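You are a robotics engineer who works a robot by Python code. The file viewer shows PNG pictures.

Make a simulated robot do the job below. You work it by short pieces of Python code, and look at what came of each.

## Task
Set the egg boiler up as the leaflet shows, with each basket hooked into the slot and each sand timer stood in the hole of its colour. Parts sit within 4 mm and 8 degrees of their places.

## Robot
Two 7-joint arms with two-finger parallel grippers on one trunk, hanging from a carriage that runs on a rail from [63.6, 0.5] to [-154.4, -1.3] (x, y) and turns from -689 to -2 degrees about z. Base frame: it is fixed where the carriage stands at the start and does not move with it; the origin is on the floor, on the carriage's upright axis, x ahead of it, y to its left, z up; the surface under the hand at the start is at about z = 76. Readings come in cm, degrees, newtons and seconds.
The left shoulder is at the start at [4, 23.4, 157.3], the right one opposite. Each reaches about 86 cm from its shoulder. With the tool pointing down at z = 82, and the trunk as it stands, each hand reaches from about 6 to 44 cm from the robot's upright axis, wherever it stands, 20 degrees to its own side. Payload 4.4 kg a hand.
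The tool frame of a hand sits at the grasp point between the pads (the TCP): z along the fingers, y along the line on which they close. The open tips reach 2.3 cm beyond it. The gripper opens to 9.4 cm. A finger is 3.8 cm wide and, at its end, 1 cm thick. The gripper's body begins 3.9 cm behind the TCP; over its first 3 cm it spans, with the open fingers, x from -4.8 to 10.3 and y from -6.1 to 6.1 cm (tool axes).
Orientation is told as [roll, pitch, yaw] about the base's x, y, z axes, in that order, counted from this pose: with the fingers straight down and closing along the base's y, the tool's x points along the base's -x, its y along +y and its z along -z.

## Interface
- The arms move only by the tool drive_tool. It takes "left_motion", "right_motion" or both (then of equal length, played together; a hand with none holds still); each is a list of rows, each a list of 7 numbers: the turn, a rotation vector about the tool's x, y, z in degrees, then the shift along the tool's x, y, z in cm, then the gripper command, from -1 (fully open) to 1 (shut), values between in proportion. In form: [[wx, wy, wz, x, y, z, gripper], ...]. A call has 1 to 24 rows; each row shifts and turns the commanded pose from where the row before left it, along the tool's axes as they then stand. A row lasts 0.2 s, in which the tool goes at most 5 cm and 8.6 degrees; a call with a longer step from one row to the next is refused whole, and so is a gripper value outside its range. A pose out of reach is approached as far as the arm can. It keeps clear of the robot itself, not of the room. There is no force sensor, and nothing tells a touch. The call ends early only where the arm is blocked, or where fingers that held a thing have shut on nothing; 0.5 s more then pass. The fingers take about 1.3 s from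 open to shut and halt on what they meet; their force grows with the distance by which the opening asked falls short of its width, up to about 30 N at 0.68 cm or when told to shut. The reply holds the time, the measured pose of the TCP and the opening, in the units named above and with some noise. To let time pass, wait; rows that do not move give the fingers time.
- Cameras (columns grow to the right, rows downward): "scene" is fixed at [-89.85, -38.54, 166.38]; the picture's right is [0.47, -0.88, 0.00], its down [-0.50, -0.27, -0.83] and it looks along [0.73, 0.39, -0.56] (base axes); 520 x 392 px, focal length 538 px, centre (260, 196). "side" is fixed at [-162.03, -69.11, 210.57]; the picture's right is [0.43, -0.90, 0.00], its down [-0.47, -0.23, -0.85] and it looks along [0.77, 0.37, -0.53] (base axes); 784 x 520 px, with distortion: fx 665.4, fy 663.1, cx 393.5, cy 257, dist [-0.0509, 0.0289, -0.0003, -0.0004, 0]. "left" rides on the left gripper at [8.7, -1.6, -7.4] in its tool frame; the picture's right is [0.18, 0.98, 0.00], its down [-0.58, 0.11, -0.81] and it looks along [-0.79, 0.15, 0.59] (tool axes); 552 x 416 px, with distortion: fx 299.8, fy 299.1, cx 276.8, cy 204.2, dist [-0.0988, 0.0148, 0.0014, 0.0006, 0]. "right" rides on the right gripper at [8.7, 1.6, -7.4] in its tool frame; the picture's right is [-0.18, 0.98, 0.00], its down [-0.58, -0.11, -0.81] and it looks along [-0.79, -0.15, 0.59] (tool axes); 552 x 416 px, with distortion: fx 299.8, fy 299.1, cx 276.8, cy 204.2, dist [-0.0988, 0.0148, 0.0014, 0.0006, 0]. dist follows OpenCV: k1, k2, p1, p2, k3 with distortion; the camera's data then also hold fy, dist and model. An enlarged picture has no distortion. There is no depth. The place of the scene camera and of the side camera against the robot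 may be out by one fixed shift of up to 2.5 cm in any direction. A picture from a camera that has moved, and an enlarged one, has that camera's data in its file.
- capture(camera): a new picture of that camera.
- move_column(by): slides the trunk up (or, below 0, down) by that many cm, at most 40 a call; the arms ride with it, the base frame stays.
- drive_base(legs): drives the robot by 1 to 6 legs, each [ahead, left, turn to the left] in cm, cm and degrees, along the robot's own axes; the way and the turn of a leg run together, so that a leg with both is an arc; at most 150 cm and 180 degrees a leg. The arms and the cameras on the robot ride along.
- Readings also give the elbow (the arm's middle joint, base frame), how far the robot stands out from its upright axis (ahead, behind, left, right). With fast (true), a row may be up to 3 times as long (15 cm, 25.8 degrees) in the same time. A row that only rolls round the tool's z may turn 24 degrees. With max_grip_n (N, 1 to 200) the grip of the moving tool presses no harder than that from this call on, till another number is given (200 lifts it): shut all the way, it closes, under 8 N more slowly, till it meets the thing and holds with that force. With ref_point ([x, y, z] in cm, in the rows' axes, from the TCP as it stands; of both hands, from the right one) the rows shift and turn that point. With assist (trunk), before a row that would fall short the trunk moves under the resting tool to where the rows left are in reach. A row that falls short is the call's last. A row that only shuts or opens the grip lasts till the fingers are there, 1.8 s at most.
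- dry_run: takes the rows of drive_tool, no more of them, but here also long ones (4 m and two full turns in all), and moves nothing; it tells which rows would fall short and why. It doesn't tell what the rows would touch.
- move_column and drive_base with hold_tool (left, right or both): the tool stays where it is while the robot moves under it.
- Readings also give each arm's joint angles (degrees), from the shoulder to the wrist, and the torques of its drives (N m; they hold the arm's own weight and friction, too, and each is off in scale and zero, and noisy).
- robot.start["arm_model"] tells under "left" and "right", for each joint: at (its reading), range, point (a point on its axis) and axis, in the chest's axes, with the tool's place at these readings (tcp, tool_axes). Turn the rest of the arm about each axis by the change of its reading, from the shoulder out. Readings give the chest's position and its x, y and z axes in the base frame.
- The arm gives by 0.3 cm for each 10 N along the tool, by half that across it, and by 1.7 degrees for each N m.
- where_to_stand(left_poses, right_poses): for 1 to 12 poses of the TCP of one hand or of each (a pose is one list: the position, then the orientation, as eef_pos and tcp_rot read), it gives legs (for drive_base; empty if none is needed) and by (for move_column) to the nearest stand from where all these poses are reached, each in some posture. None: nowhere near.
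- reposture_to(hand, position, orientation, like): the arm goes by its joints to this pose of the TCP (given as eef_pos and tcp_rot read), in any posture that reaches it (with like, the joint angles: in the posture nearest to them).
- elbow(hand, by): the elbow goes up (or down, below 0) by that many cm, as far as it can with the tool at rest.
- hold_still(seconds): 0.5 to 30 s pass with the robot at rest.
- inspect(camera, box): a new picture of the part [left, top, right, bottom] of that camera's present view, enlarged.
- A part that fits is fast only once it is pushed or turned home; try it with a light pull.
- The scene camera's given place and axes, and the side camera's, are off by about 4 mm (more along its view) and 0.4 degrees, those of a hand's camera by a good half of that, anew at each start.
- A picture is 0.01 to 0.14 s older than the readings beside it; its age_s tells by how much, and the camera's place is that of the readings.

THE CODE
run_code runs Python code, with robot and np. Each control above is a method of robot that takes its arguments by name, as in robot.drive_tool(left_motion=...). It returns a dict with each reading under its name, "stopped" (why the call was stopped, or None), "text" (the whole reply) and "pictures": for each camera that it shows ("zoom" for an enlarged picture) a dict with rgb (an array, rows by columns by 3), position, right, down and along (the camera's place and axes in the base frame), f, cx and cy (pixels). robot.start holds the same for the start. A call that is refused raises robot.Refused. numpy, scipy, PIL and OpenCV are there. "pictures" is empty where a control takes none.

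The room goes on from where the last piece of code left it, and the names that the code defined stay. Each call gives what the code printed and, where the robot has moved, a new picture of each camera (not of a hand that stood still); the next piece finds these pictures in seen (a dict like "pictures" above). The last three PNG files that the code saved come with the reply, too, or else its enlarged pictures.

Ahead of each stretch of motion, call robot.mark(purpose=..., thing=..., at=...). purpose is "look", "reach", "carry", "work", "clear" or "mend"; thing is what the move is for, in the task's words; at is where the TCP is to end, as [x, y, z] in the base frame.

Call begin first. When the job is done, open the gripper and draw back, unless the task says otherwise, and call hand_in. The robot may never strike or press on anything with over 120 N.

Request:
begin()

```text
The code runs in /workdir/runs/start0.
time: 0.0
left_eef_pos: [33.39, 38.2, 113.83]
left_tcp_rot: [0.0, -0.1, 0.0]
left_width: 9.42
left_joint angles: [-10.1, 29.2, 3.9, 115.9, 30.5, -104.4, 9.5]
left_joint torques: [5.31, 10.11, 5.53, 4.67, 0.04, 0.08, 0.03]
left_elbow: [1.52, 42.09, 124.7]
right_eef_pos: [44.23, 7.81, 111.78]
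right_tcp_rot: [0.0, 0.0, 0.0]
right_width: 9.39
right_joint angles: [35.0, -1.4, -61.8, 77.1, 29.9, -95.7, 60.3]
right_joint torques: [17.43, -5.99, 3.68, 5.97, 0.11, 0.01, -0.11]
right_elbow: [26.67, -19.98, 127.53]
trunk travel left (down, up): [-71.0, 6.0]
robot x, y, heading: [-0.08, -0.21, 0.1]
stands out: [49.4, 9.4, 49.1, 30.1]
chest position: [-0.04, -0.06, 157.24]
chest axes: [[1.0, 0.0, 0.0], [0.0, 1.0, 0.0], [0.0, 0.0, 1.0]]
at 0 s; pictures: scene, right, left, side
```

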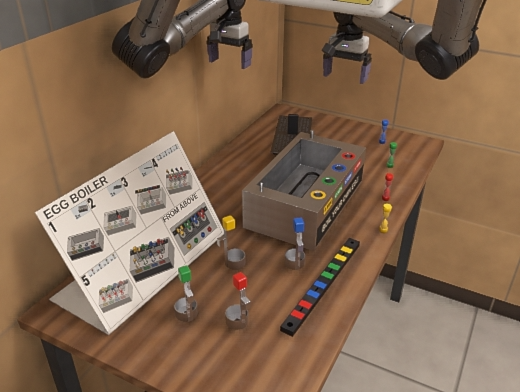

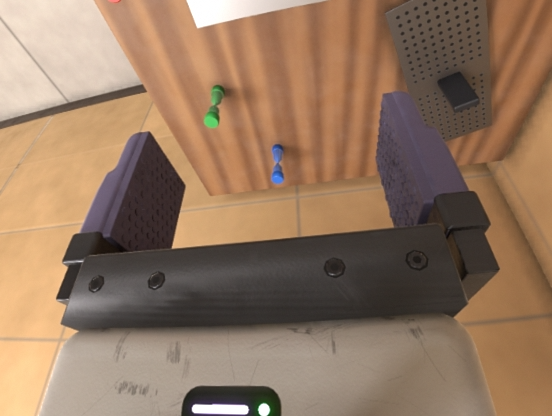

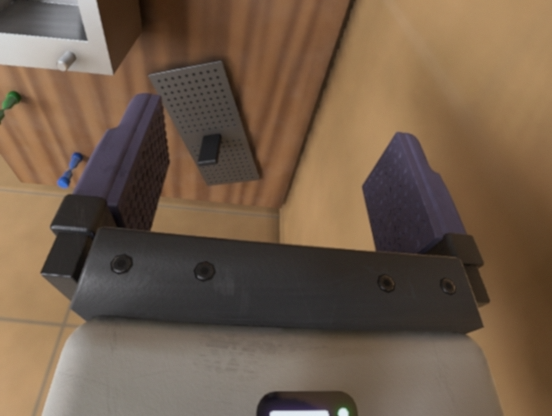

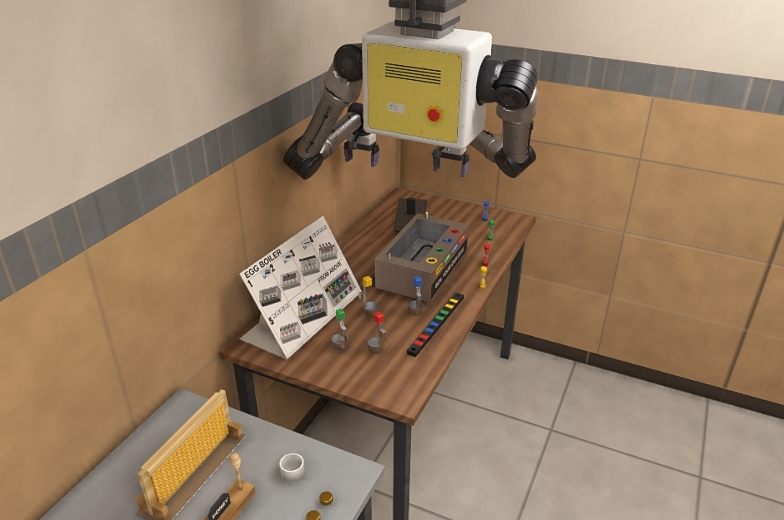

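```python
from PIL import Image
import cv2, json
def sv(r,name,key='zoom',scale=1):
    p=r['pictures'][key]
    im=Image.fromarray(p['rgb'])
    if scale!=1: im=im.resize((int(im.width*scale),int(im.height*scale)),Image.LANCZOS)
    im.save(name); return p
r=robot.inspect(camera='scene',box=[25,120,235,340]); p=sv(r,'a.png'); print({k:(v if k!='rgb' else v.shape) for k,v in p.items()})
r=robot.inspect(camera='scene',box=[110,185,230,295]); p=sv(r,'b.png')
r=robot.inspect(camera='scene',box=[50,180,145,275]); p=sv(r,'c.png')
print(robot.start.keys()); print(robot.start['arm_model'])
```

```text
{'position': array([-89.85, -38.54, 166.38]), 'right': array([ 0.4699, -0.8827,  0.    ]), 'down': array([-0.4983, -0.2653, -0.8254]), 'along': array([ 0.7286,  0.3879, -0.5645]), 'f': 959.5, 'cx': 463.3, 'cy': 135.4, 'age_s': 0.088, 'rgb': (392, 520, 3)}
dict_keys(['stopped', 'text', 'time', 'left_eef_pos', 'left_tcp_rot', 'left_width', 'left_joint angles', 'left_joint torques', 'left_elbow', 'right_eef_pos', 'right_tcp_rot', 'right_width', 'right_joint angles', 'right_joint torques', 'right_elbow', 'trunk travel left (down, up)', 'robot x, y, heading', 'stands out', 'chest position', 'chest axes', 'pictures', 'arm_model'])
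{'left': {'at': [-10.1, 29.21, 3.88, 115.93, 30.47, -104.36, 9.53], 'range': [[-66.0, 170.0], [-23.0, 147.0], [-147.0, 147.0], [2.0, 144.0], [-164.0, 164.0], [-115.0, 115.0], [-172.0, 172.0]], 'point': [[4.0, 16.14, 0.0], [4.0, 23.44, 0.0], [2.28, 28.92, -9.65], [1.36, 41.9, -32.62], [12.23, 41.68, -32.66], [33.38, 38.13, -27.17], [33.38, 38.13, -32.67]], 'axis': [[0.0, -1.0, 0.0], [0.9845, 0.0, -0.1753], [0.153, -0.488, 0.8593], [-0.0187, -0.8708, -0.4912], [-0.9555, 0.1603, -0.2477], [-0.1654, -0.9862, 0.0001], [0.0003, 0.0, 1.0]], 'slides': [False, False, False, False, False, False, False], 'tcp': [33.38, 38.13, -43.37], 'tool_axes': [[-1.0, -0.0002, 0.0003], [-0.0002, 1.0, 0.0], [-0.0003, 0.0, -1.0]]}, 'right': {'at': [34.98, -1.37, -61.79, 77.14, 29.87, -95.66, 60.29], 'range': [[-66.0, 170.0], [-23.0, 147.0], [-147.0, 147.0], [2.0, 144.0], [-164.0, 164.0], [-115.0, 115.0], [-172.0, 172.0]], 'point': [[4.0, -16.14, 0.0], [4.0, -23.43, 0.0], [10.44, -23.17, -9.2], [26.64, -19.79, -29.77], [33.26, -11.33, -31.44], [44.18, 7.8, -29.26], [44.18, 7.8, -34.76]], 'axis': [[0.0, -1.0, 0.0], [-0.8194, 0.0, -0.5733], [0.5731, 0.0238, -0.8191], [0.7285, -0.4725, 0.4959], [0.4933, 0.8642, 0.0987], [0.8684, -0.4958, 0.0003], [0.0003, -0.0002, -1.0]], 'slides': [False, False, False, False, False, False, False], 'tcp': [44.18, 7.8, -45.46], 'tool_axes': [[-1.0, 0.0002, -0.0003], [0.0002, 1.0, -0.0002], [0.0003, -0.0002, -1.0]]}}
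at 0 s; pictures: a.png, b.png, c.png
```

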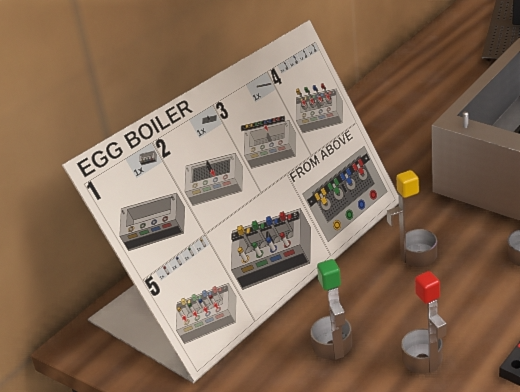

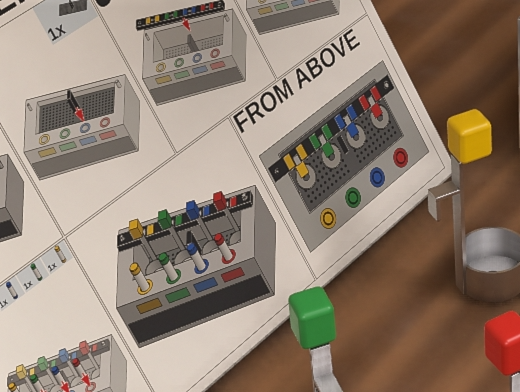

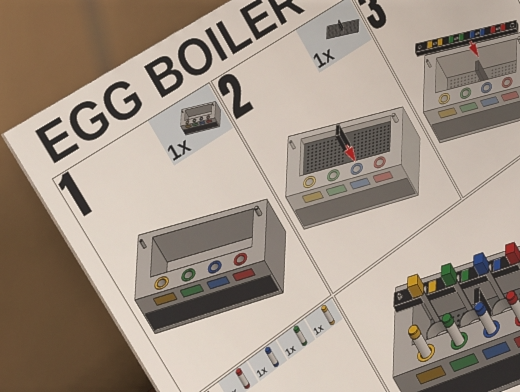

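```python
r=robot.inspect(camera='scene',box=[160,195,230,260]); p=sv(r,'a.png',scale=2)
r=robot.inspect(camera='scene',box=[120,230,185,285]); p=sv(r,'b.png',scale=2)
r=robot.inspect(camera='scene',box=[100,140,205,235]); p=sv(r,'c.png',scale=2)
```

```text
at 0 s; pictures: a.png, b.png, c.png
```

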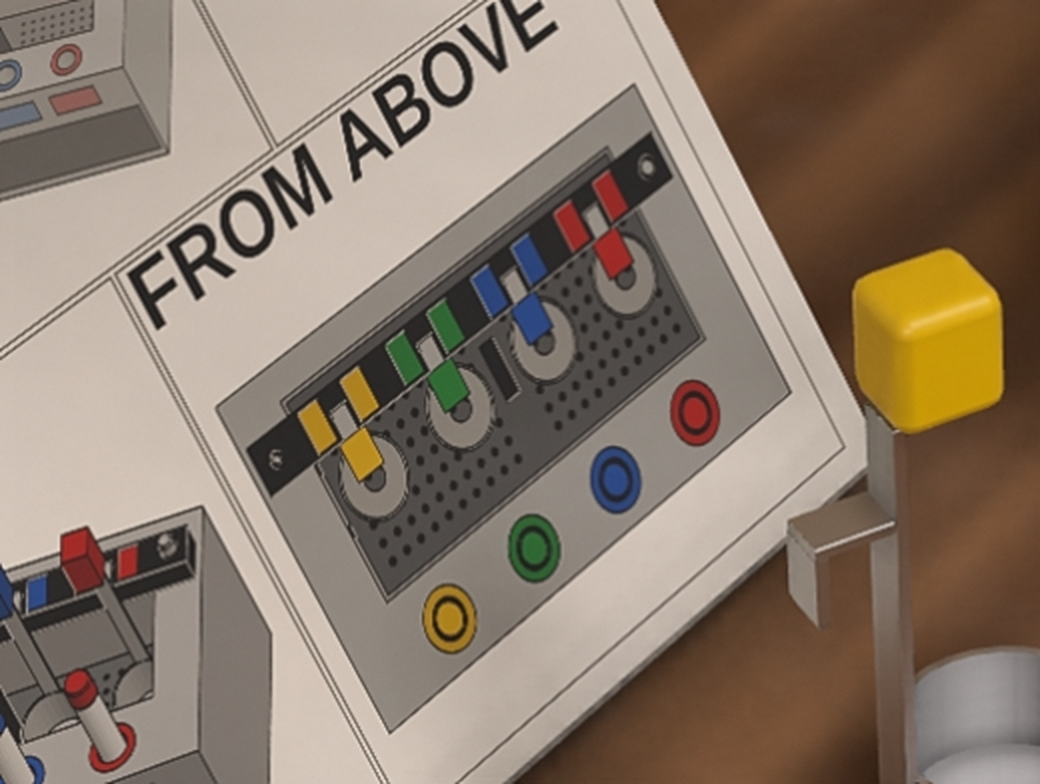

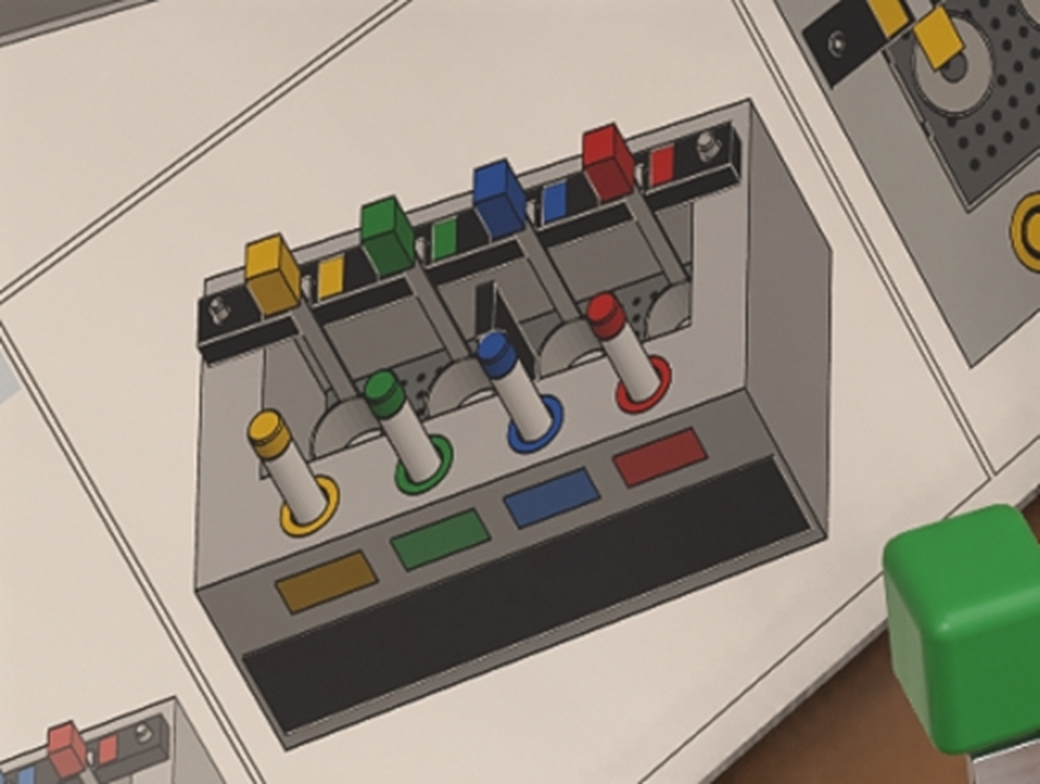

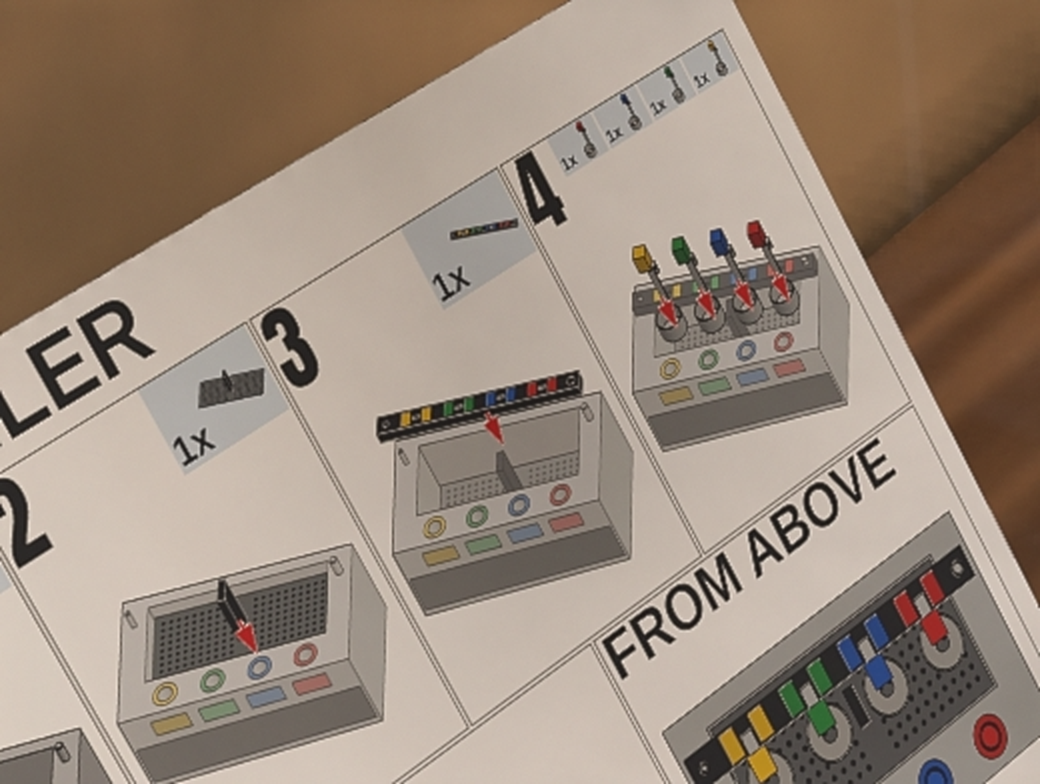

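```python
r=robot.inspect(camera='scene',box=[230,100,410,260]); p=sv(r,'a.png',scale=2)
r=robot.inspect(camera='scene',box=[160,205,320,335]); p=sv(r,'b.png',scale=2)
r=robot.inspect(camera='scene',box=[260,230,380,340]); p=sv(r,'c.png',scale=2)
```

```text
at 0 s; pictures: a.png, b.png, c.png
```

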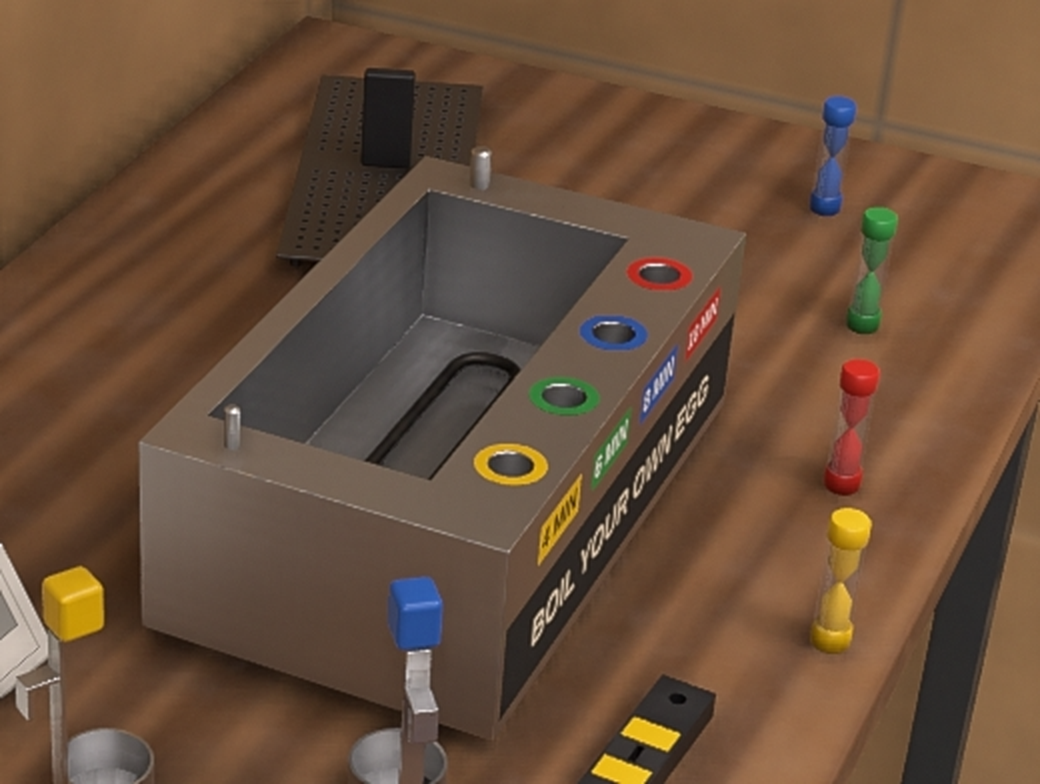

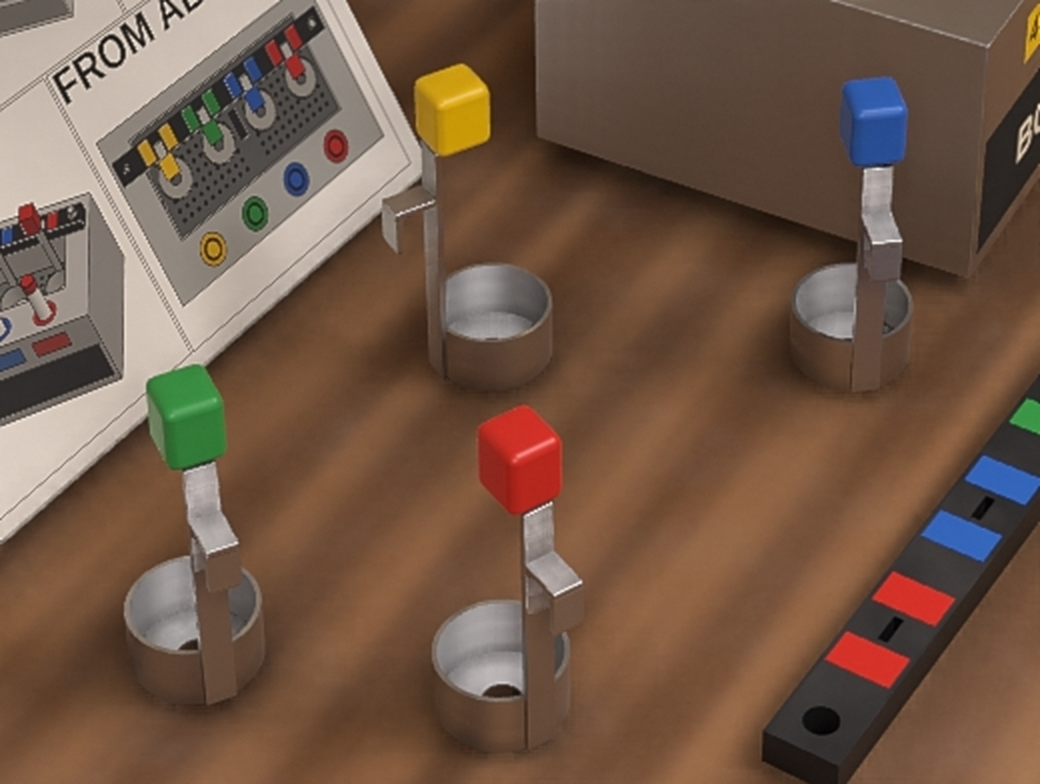

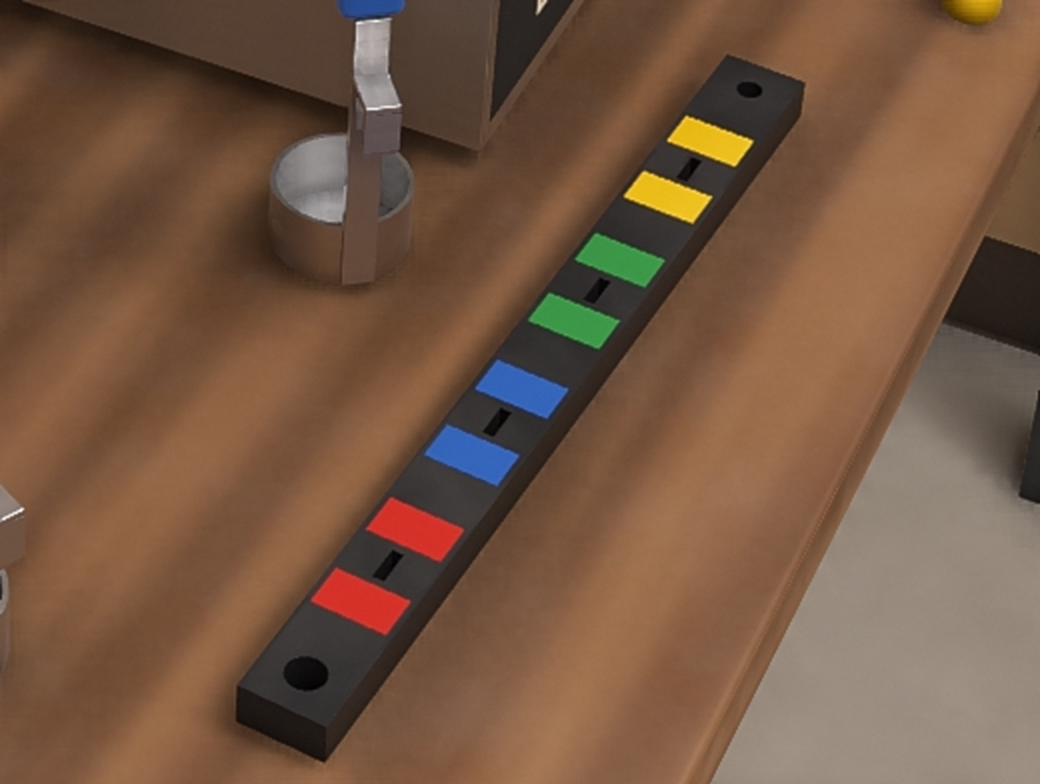

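```python
import pickle
from scipy.spatial.transform import Rotation as Rot
PIC={}
def zoom(cam,box,name,scale=2):
    r=robot.inspect(camera=cam,box=[int(b) for b in box]); p=dict(r['pictures']['zoom'])
    im=Image.fromarray(p['rgb'])
    if scale!=1:
        im=im.resize((im.width*scale,im.height*scale),Image.LANCZOS)
        p['rgb']=np.array(im); p['f']*=scale; p['cx']=(p['cx']+.5)*scale-.5 if False else p['cx']*scale; p['cy']=p['cy']*scale
        if 'fy' in p: p['fy']*=scale
    PIC[name]=p; im.save(name+'.png'); return p
def ray(p,u,v):
    f=p['f']; fy=p.get('fy',f)
    if 'dist' in p and p['dist'] is not None:
        K=np.array([[f,0,p['cx']],[0,fy,p['cy']],[0,0,1.]])
        x,y=cv2.undistortPoints(np.array([[[u,v]]],float),K,np.array(p['dist'],float))[0,0]
    else: x,y=(u-p['cx'])/f,(v-p['cy'])/fy
    d=np.array(p['along'])+x*np.array(p['right'])+y*np.array(p['down'])
    return np.array(p['position'],float),d/np.linalg.norm(d)
def onz(p,u,v,z):
    o,d=ray(p,u,v); return o+d*(z-o[2])/d[2]
def proj(p,X):
    X=np.atleast_2d(np.array(X,float))-np.array(p['position'])
    c=np.stack([X@np.array(p['right']),X@np.array(p['down']),X@np.array(p['along'])],1)
    f=p['f']; fy=p.get('fy',f)
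    K=np.array([[f,0,p['cx']],[0,fy,p['cy']],[0,0,1.]])
    d=np.array(p['dist'],float) if p.get('dist') is not None else np.zeros(5)
    return cv2.projectPoints(c,np.zeros(3),np.zeros(3),K,d)[0][:,0]
def tri(obs):
    A=np.zeros((3,3));b=np.zeros(3);R=[]
    for p,u,v in obs:
        o,d=ray(p,u,v);M=np.eye(3)-np.outer(d,d);A+=M;b+=M@o;R.append((o,M))
    X=np.linalg.solve(A,b); return X,[round(float(np.linalg.norm(M@(X-o))),2) for o,M in R]
np.set_printoptions(precision=2,suppress=True,linewidth=160)
for k,p in robot.start['pictures'].items(): print(k,{a:(b if a!='rgb' else b.shape) for a,b in p.items()})
zoom('left',[0,0,280,210],'L0'); zoom('right',[90,0,370,210],'R0a'); zoom('right',[300,0,552,190],'R0b')
for n in ['L0','R0a','R0b']: print({a:(b if a!='rgb' else b.shape) for a,b in PIC[n].items()})
```

```text
scene {'position': array([-89.85, -38.54, 166.38]), 'right': array([ 0.47, -0.88,  0.  ]), 'down': array([-0.5 , -0.27, -0.83]), 'along': array([ 0.73,  0.39, -0.56]), 'f': 538.5, 'cx': 260.0, 'cy': 196.0, 'age_s': 0.088, 'rgb': (392, 520, 3)}
right {'position': array([ 35.39,   9.5 , 119.16]), 'right': array([0.18, 0.98, 0.  ]), 'down': array([ 0.58, -0.11,  0.81]), 'along': array([ 0.79, -0.15, -0.59]), 'f': 299.8, 'cx': 276.8, 'cy': 204.2, 'fy': 299.1, 'dist': array([-0.1 ,  0.01,  0.  ,  0.  ,  0.  ]), 'model': 'radial', 'age_s': 0.098, 'rgb': (416, 552, 3)}
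left {'position': array([ 24.69,  36.39, 121.38]), 'right': array([-0.19,  0.98, -0.  ]), 'down': array([0.58, 0.11, 0.81]), 'along': array([ 0.79,  0.15, -0.59]), 'f': 299.8, 'cx': 276.8, 'cy': 204.2, 'fy': 299.1, 'dist': array([-0.1 ,  0.01,  0.  ,  0.  ,  0.  ]), 'model': 'radial', 'age_s': 0.086, 'rgb': (416, 552, 3)}
side {'position': array([-162.03,  -69.11,  210.57]), 'right': array([ 0.43, -0.9 ,  0.  ]), 'down': array([-0.47, -0.23, -0.85]), 'along': array([ 0.77,  0.37, -0.53]), 'f': 665.4, 'cx': 393.5, 'cy': 257.0, 'fy': 663.1, 'dist': array([-0.05,  0.03, -0.  , -0.  ,  0.  ]), 'model': 'radial', 'age_s': 0.109, 'rgb': (520, 784, 3)}
{'position': array([ 24.69,  36.39, 121.38]), 'right': array([-0.19,  0.98, -0.  ]), 'down': array([0.58, 0.11, 0.81]), 'along': array([ 0.79,  0.15, -0.59]), 'f': 1027.0, 'cx': 1092.6, 'cy': 812.0, 'age_s': 0.086, 'rgb': (834, 1104, 3)}
{'position': array([ 35.39,   9.5 , 119.16]), 'right': array([0.18, 0.98, 0.  ]), 'down': array([ 0.58, -0.11,  0.81]), 'along': array([ 0.79, -0.15, -0.59]), 'f': 1083.0, 'cx': 744.0, 'cy': 813.2, 'age_s': 0.098, 'rgb': (834, 1104, 3)}
{'position': array([ 35.39,   9.5 , 119.16]), 'right': array([0.18, 0.98, 0.  ]), 'down': array([ 0.58, -0.11,  0.81]), 'along': array([ 0.79, -0.15, -0.59]), 'f': 1132.0, 'cx': -86.2, 'cy': 888.0, 'age_s': 0.098, 'rgb': (834, 1104, 3)}
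at 0 s; pictures: L0.png, R0a.png, R0b.png
```

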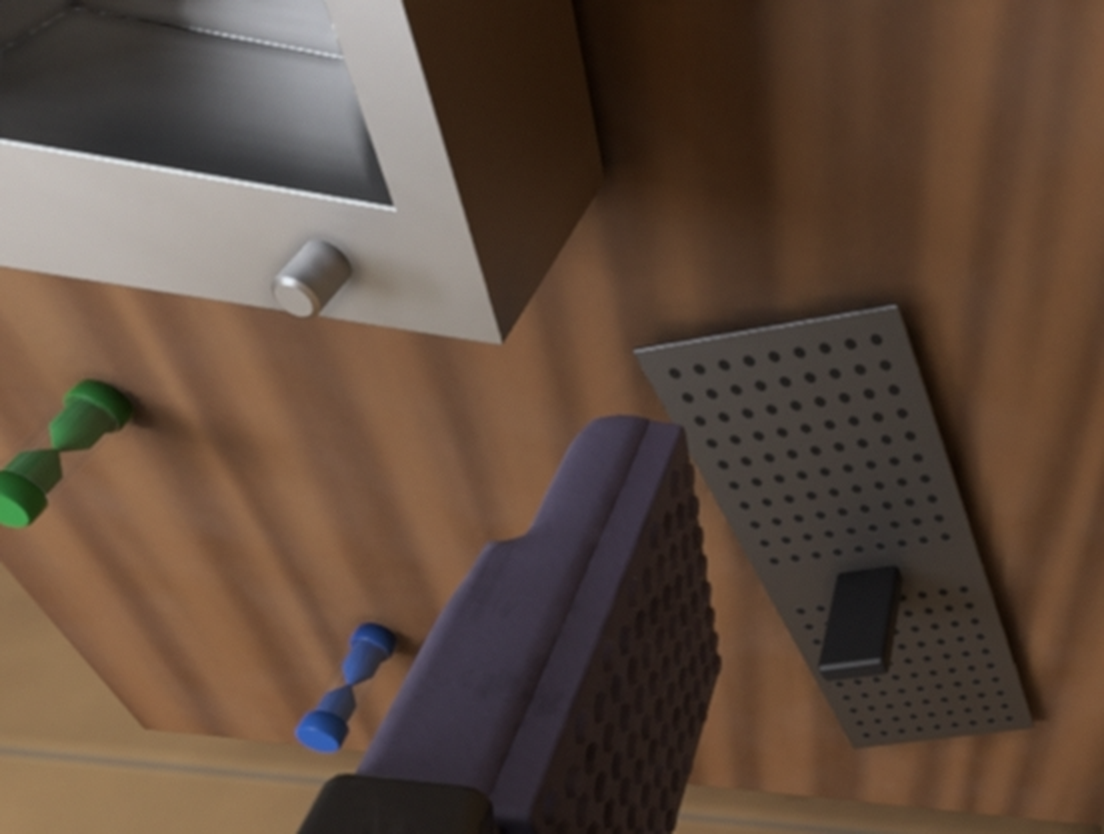

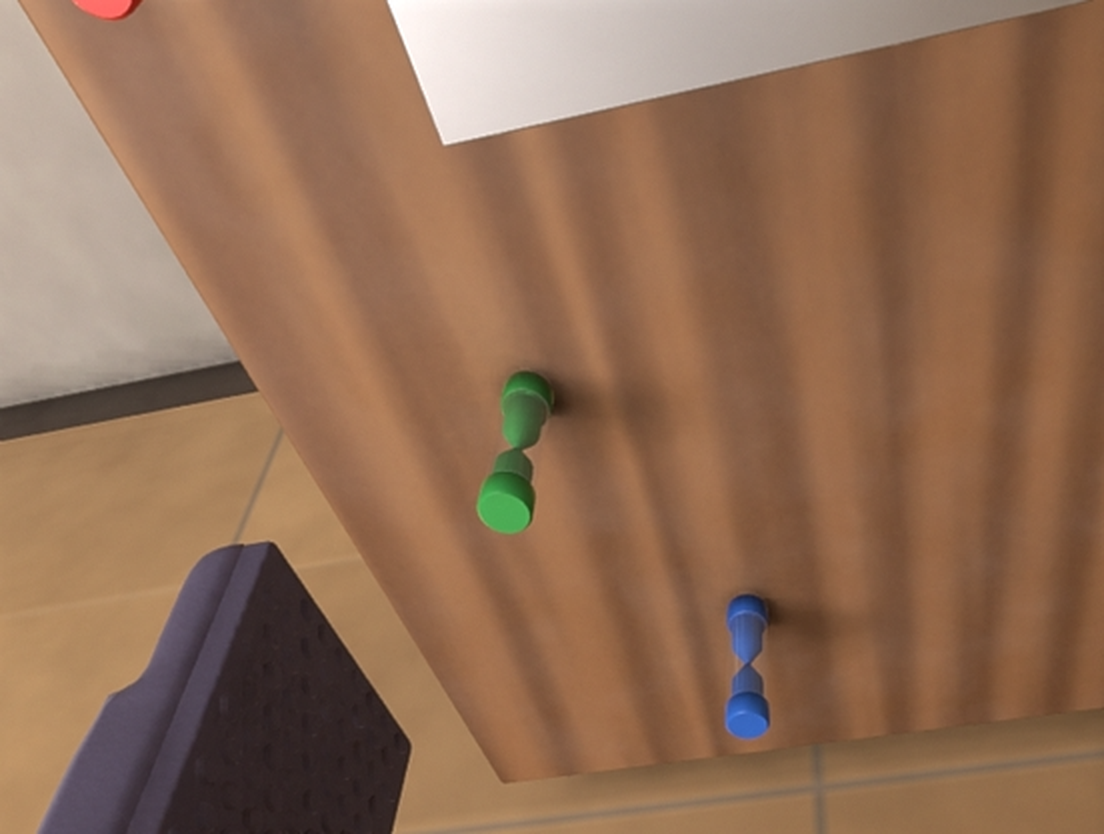

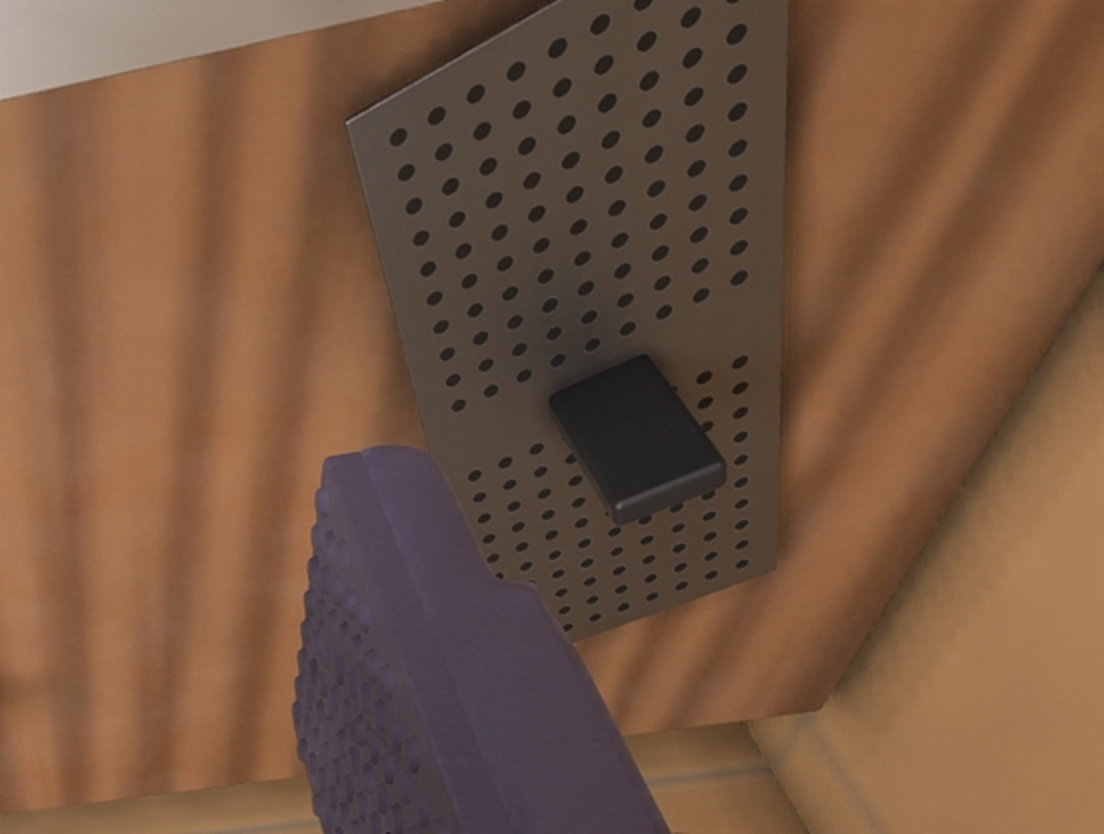

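```python
zoom('scene',[265,100,345,160],'S1'); zoom('scene',[335,110,455,200],'S2'); zoom('scene',[235,160,345,250],'S3')
```

```text
at 0 s; pictures: S1.png, S2.png, S3.png
```

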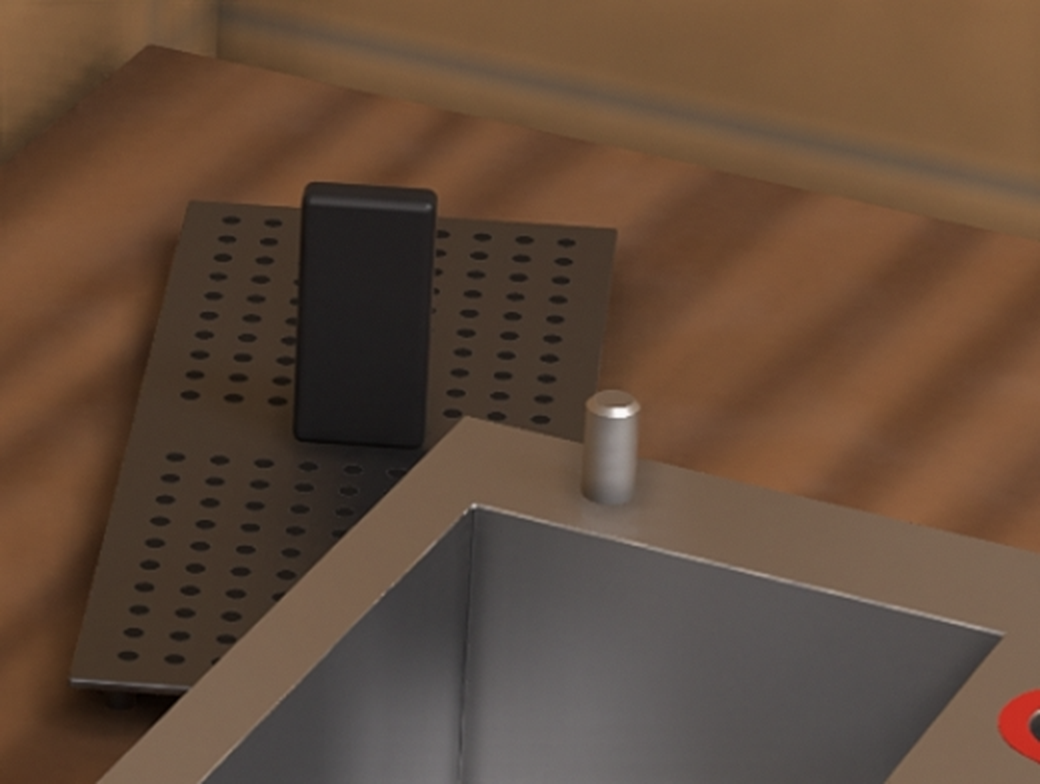

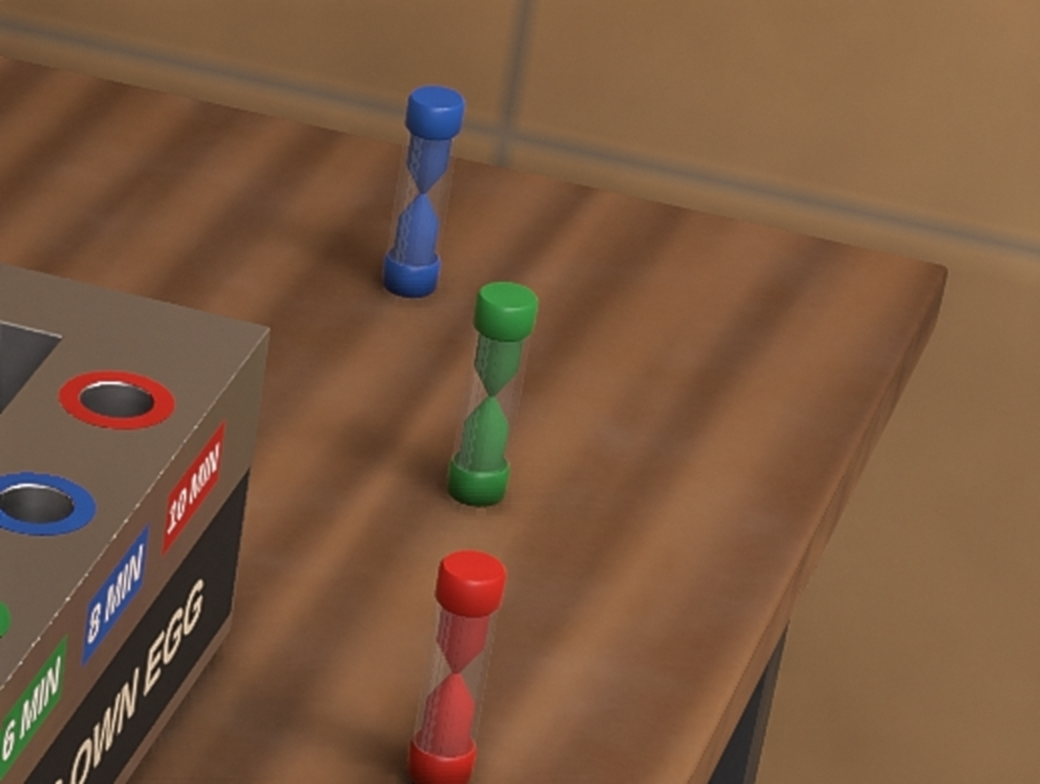

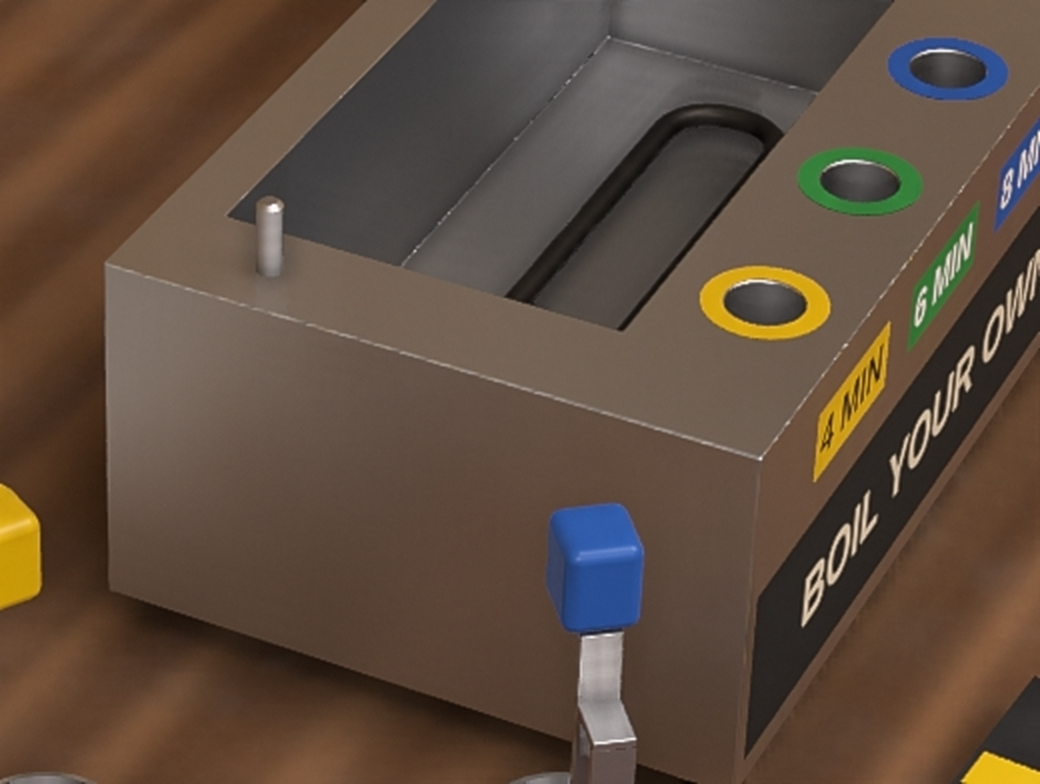

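```python
zoom('side',[385,180,545,270],'D1'); zoom('side',[365,215,495,310],'D2'); zoom('side',[320,265,470,365],'D3')
```

```text
at 0 s; pictures: D1.png, D2.png, D3.png
```

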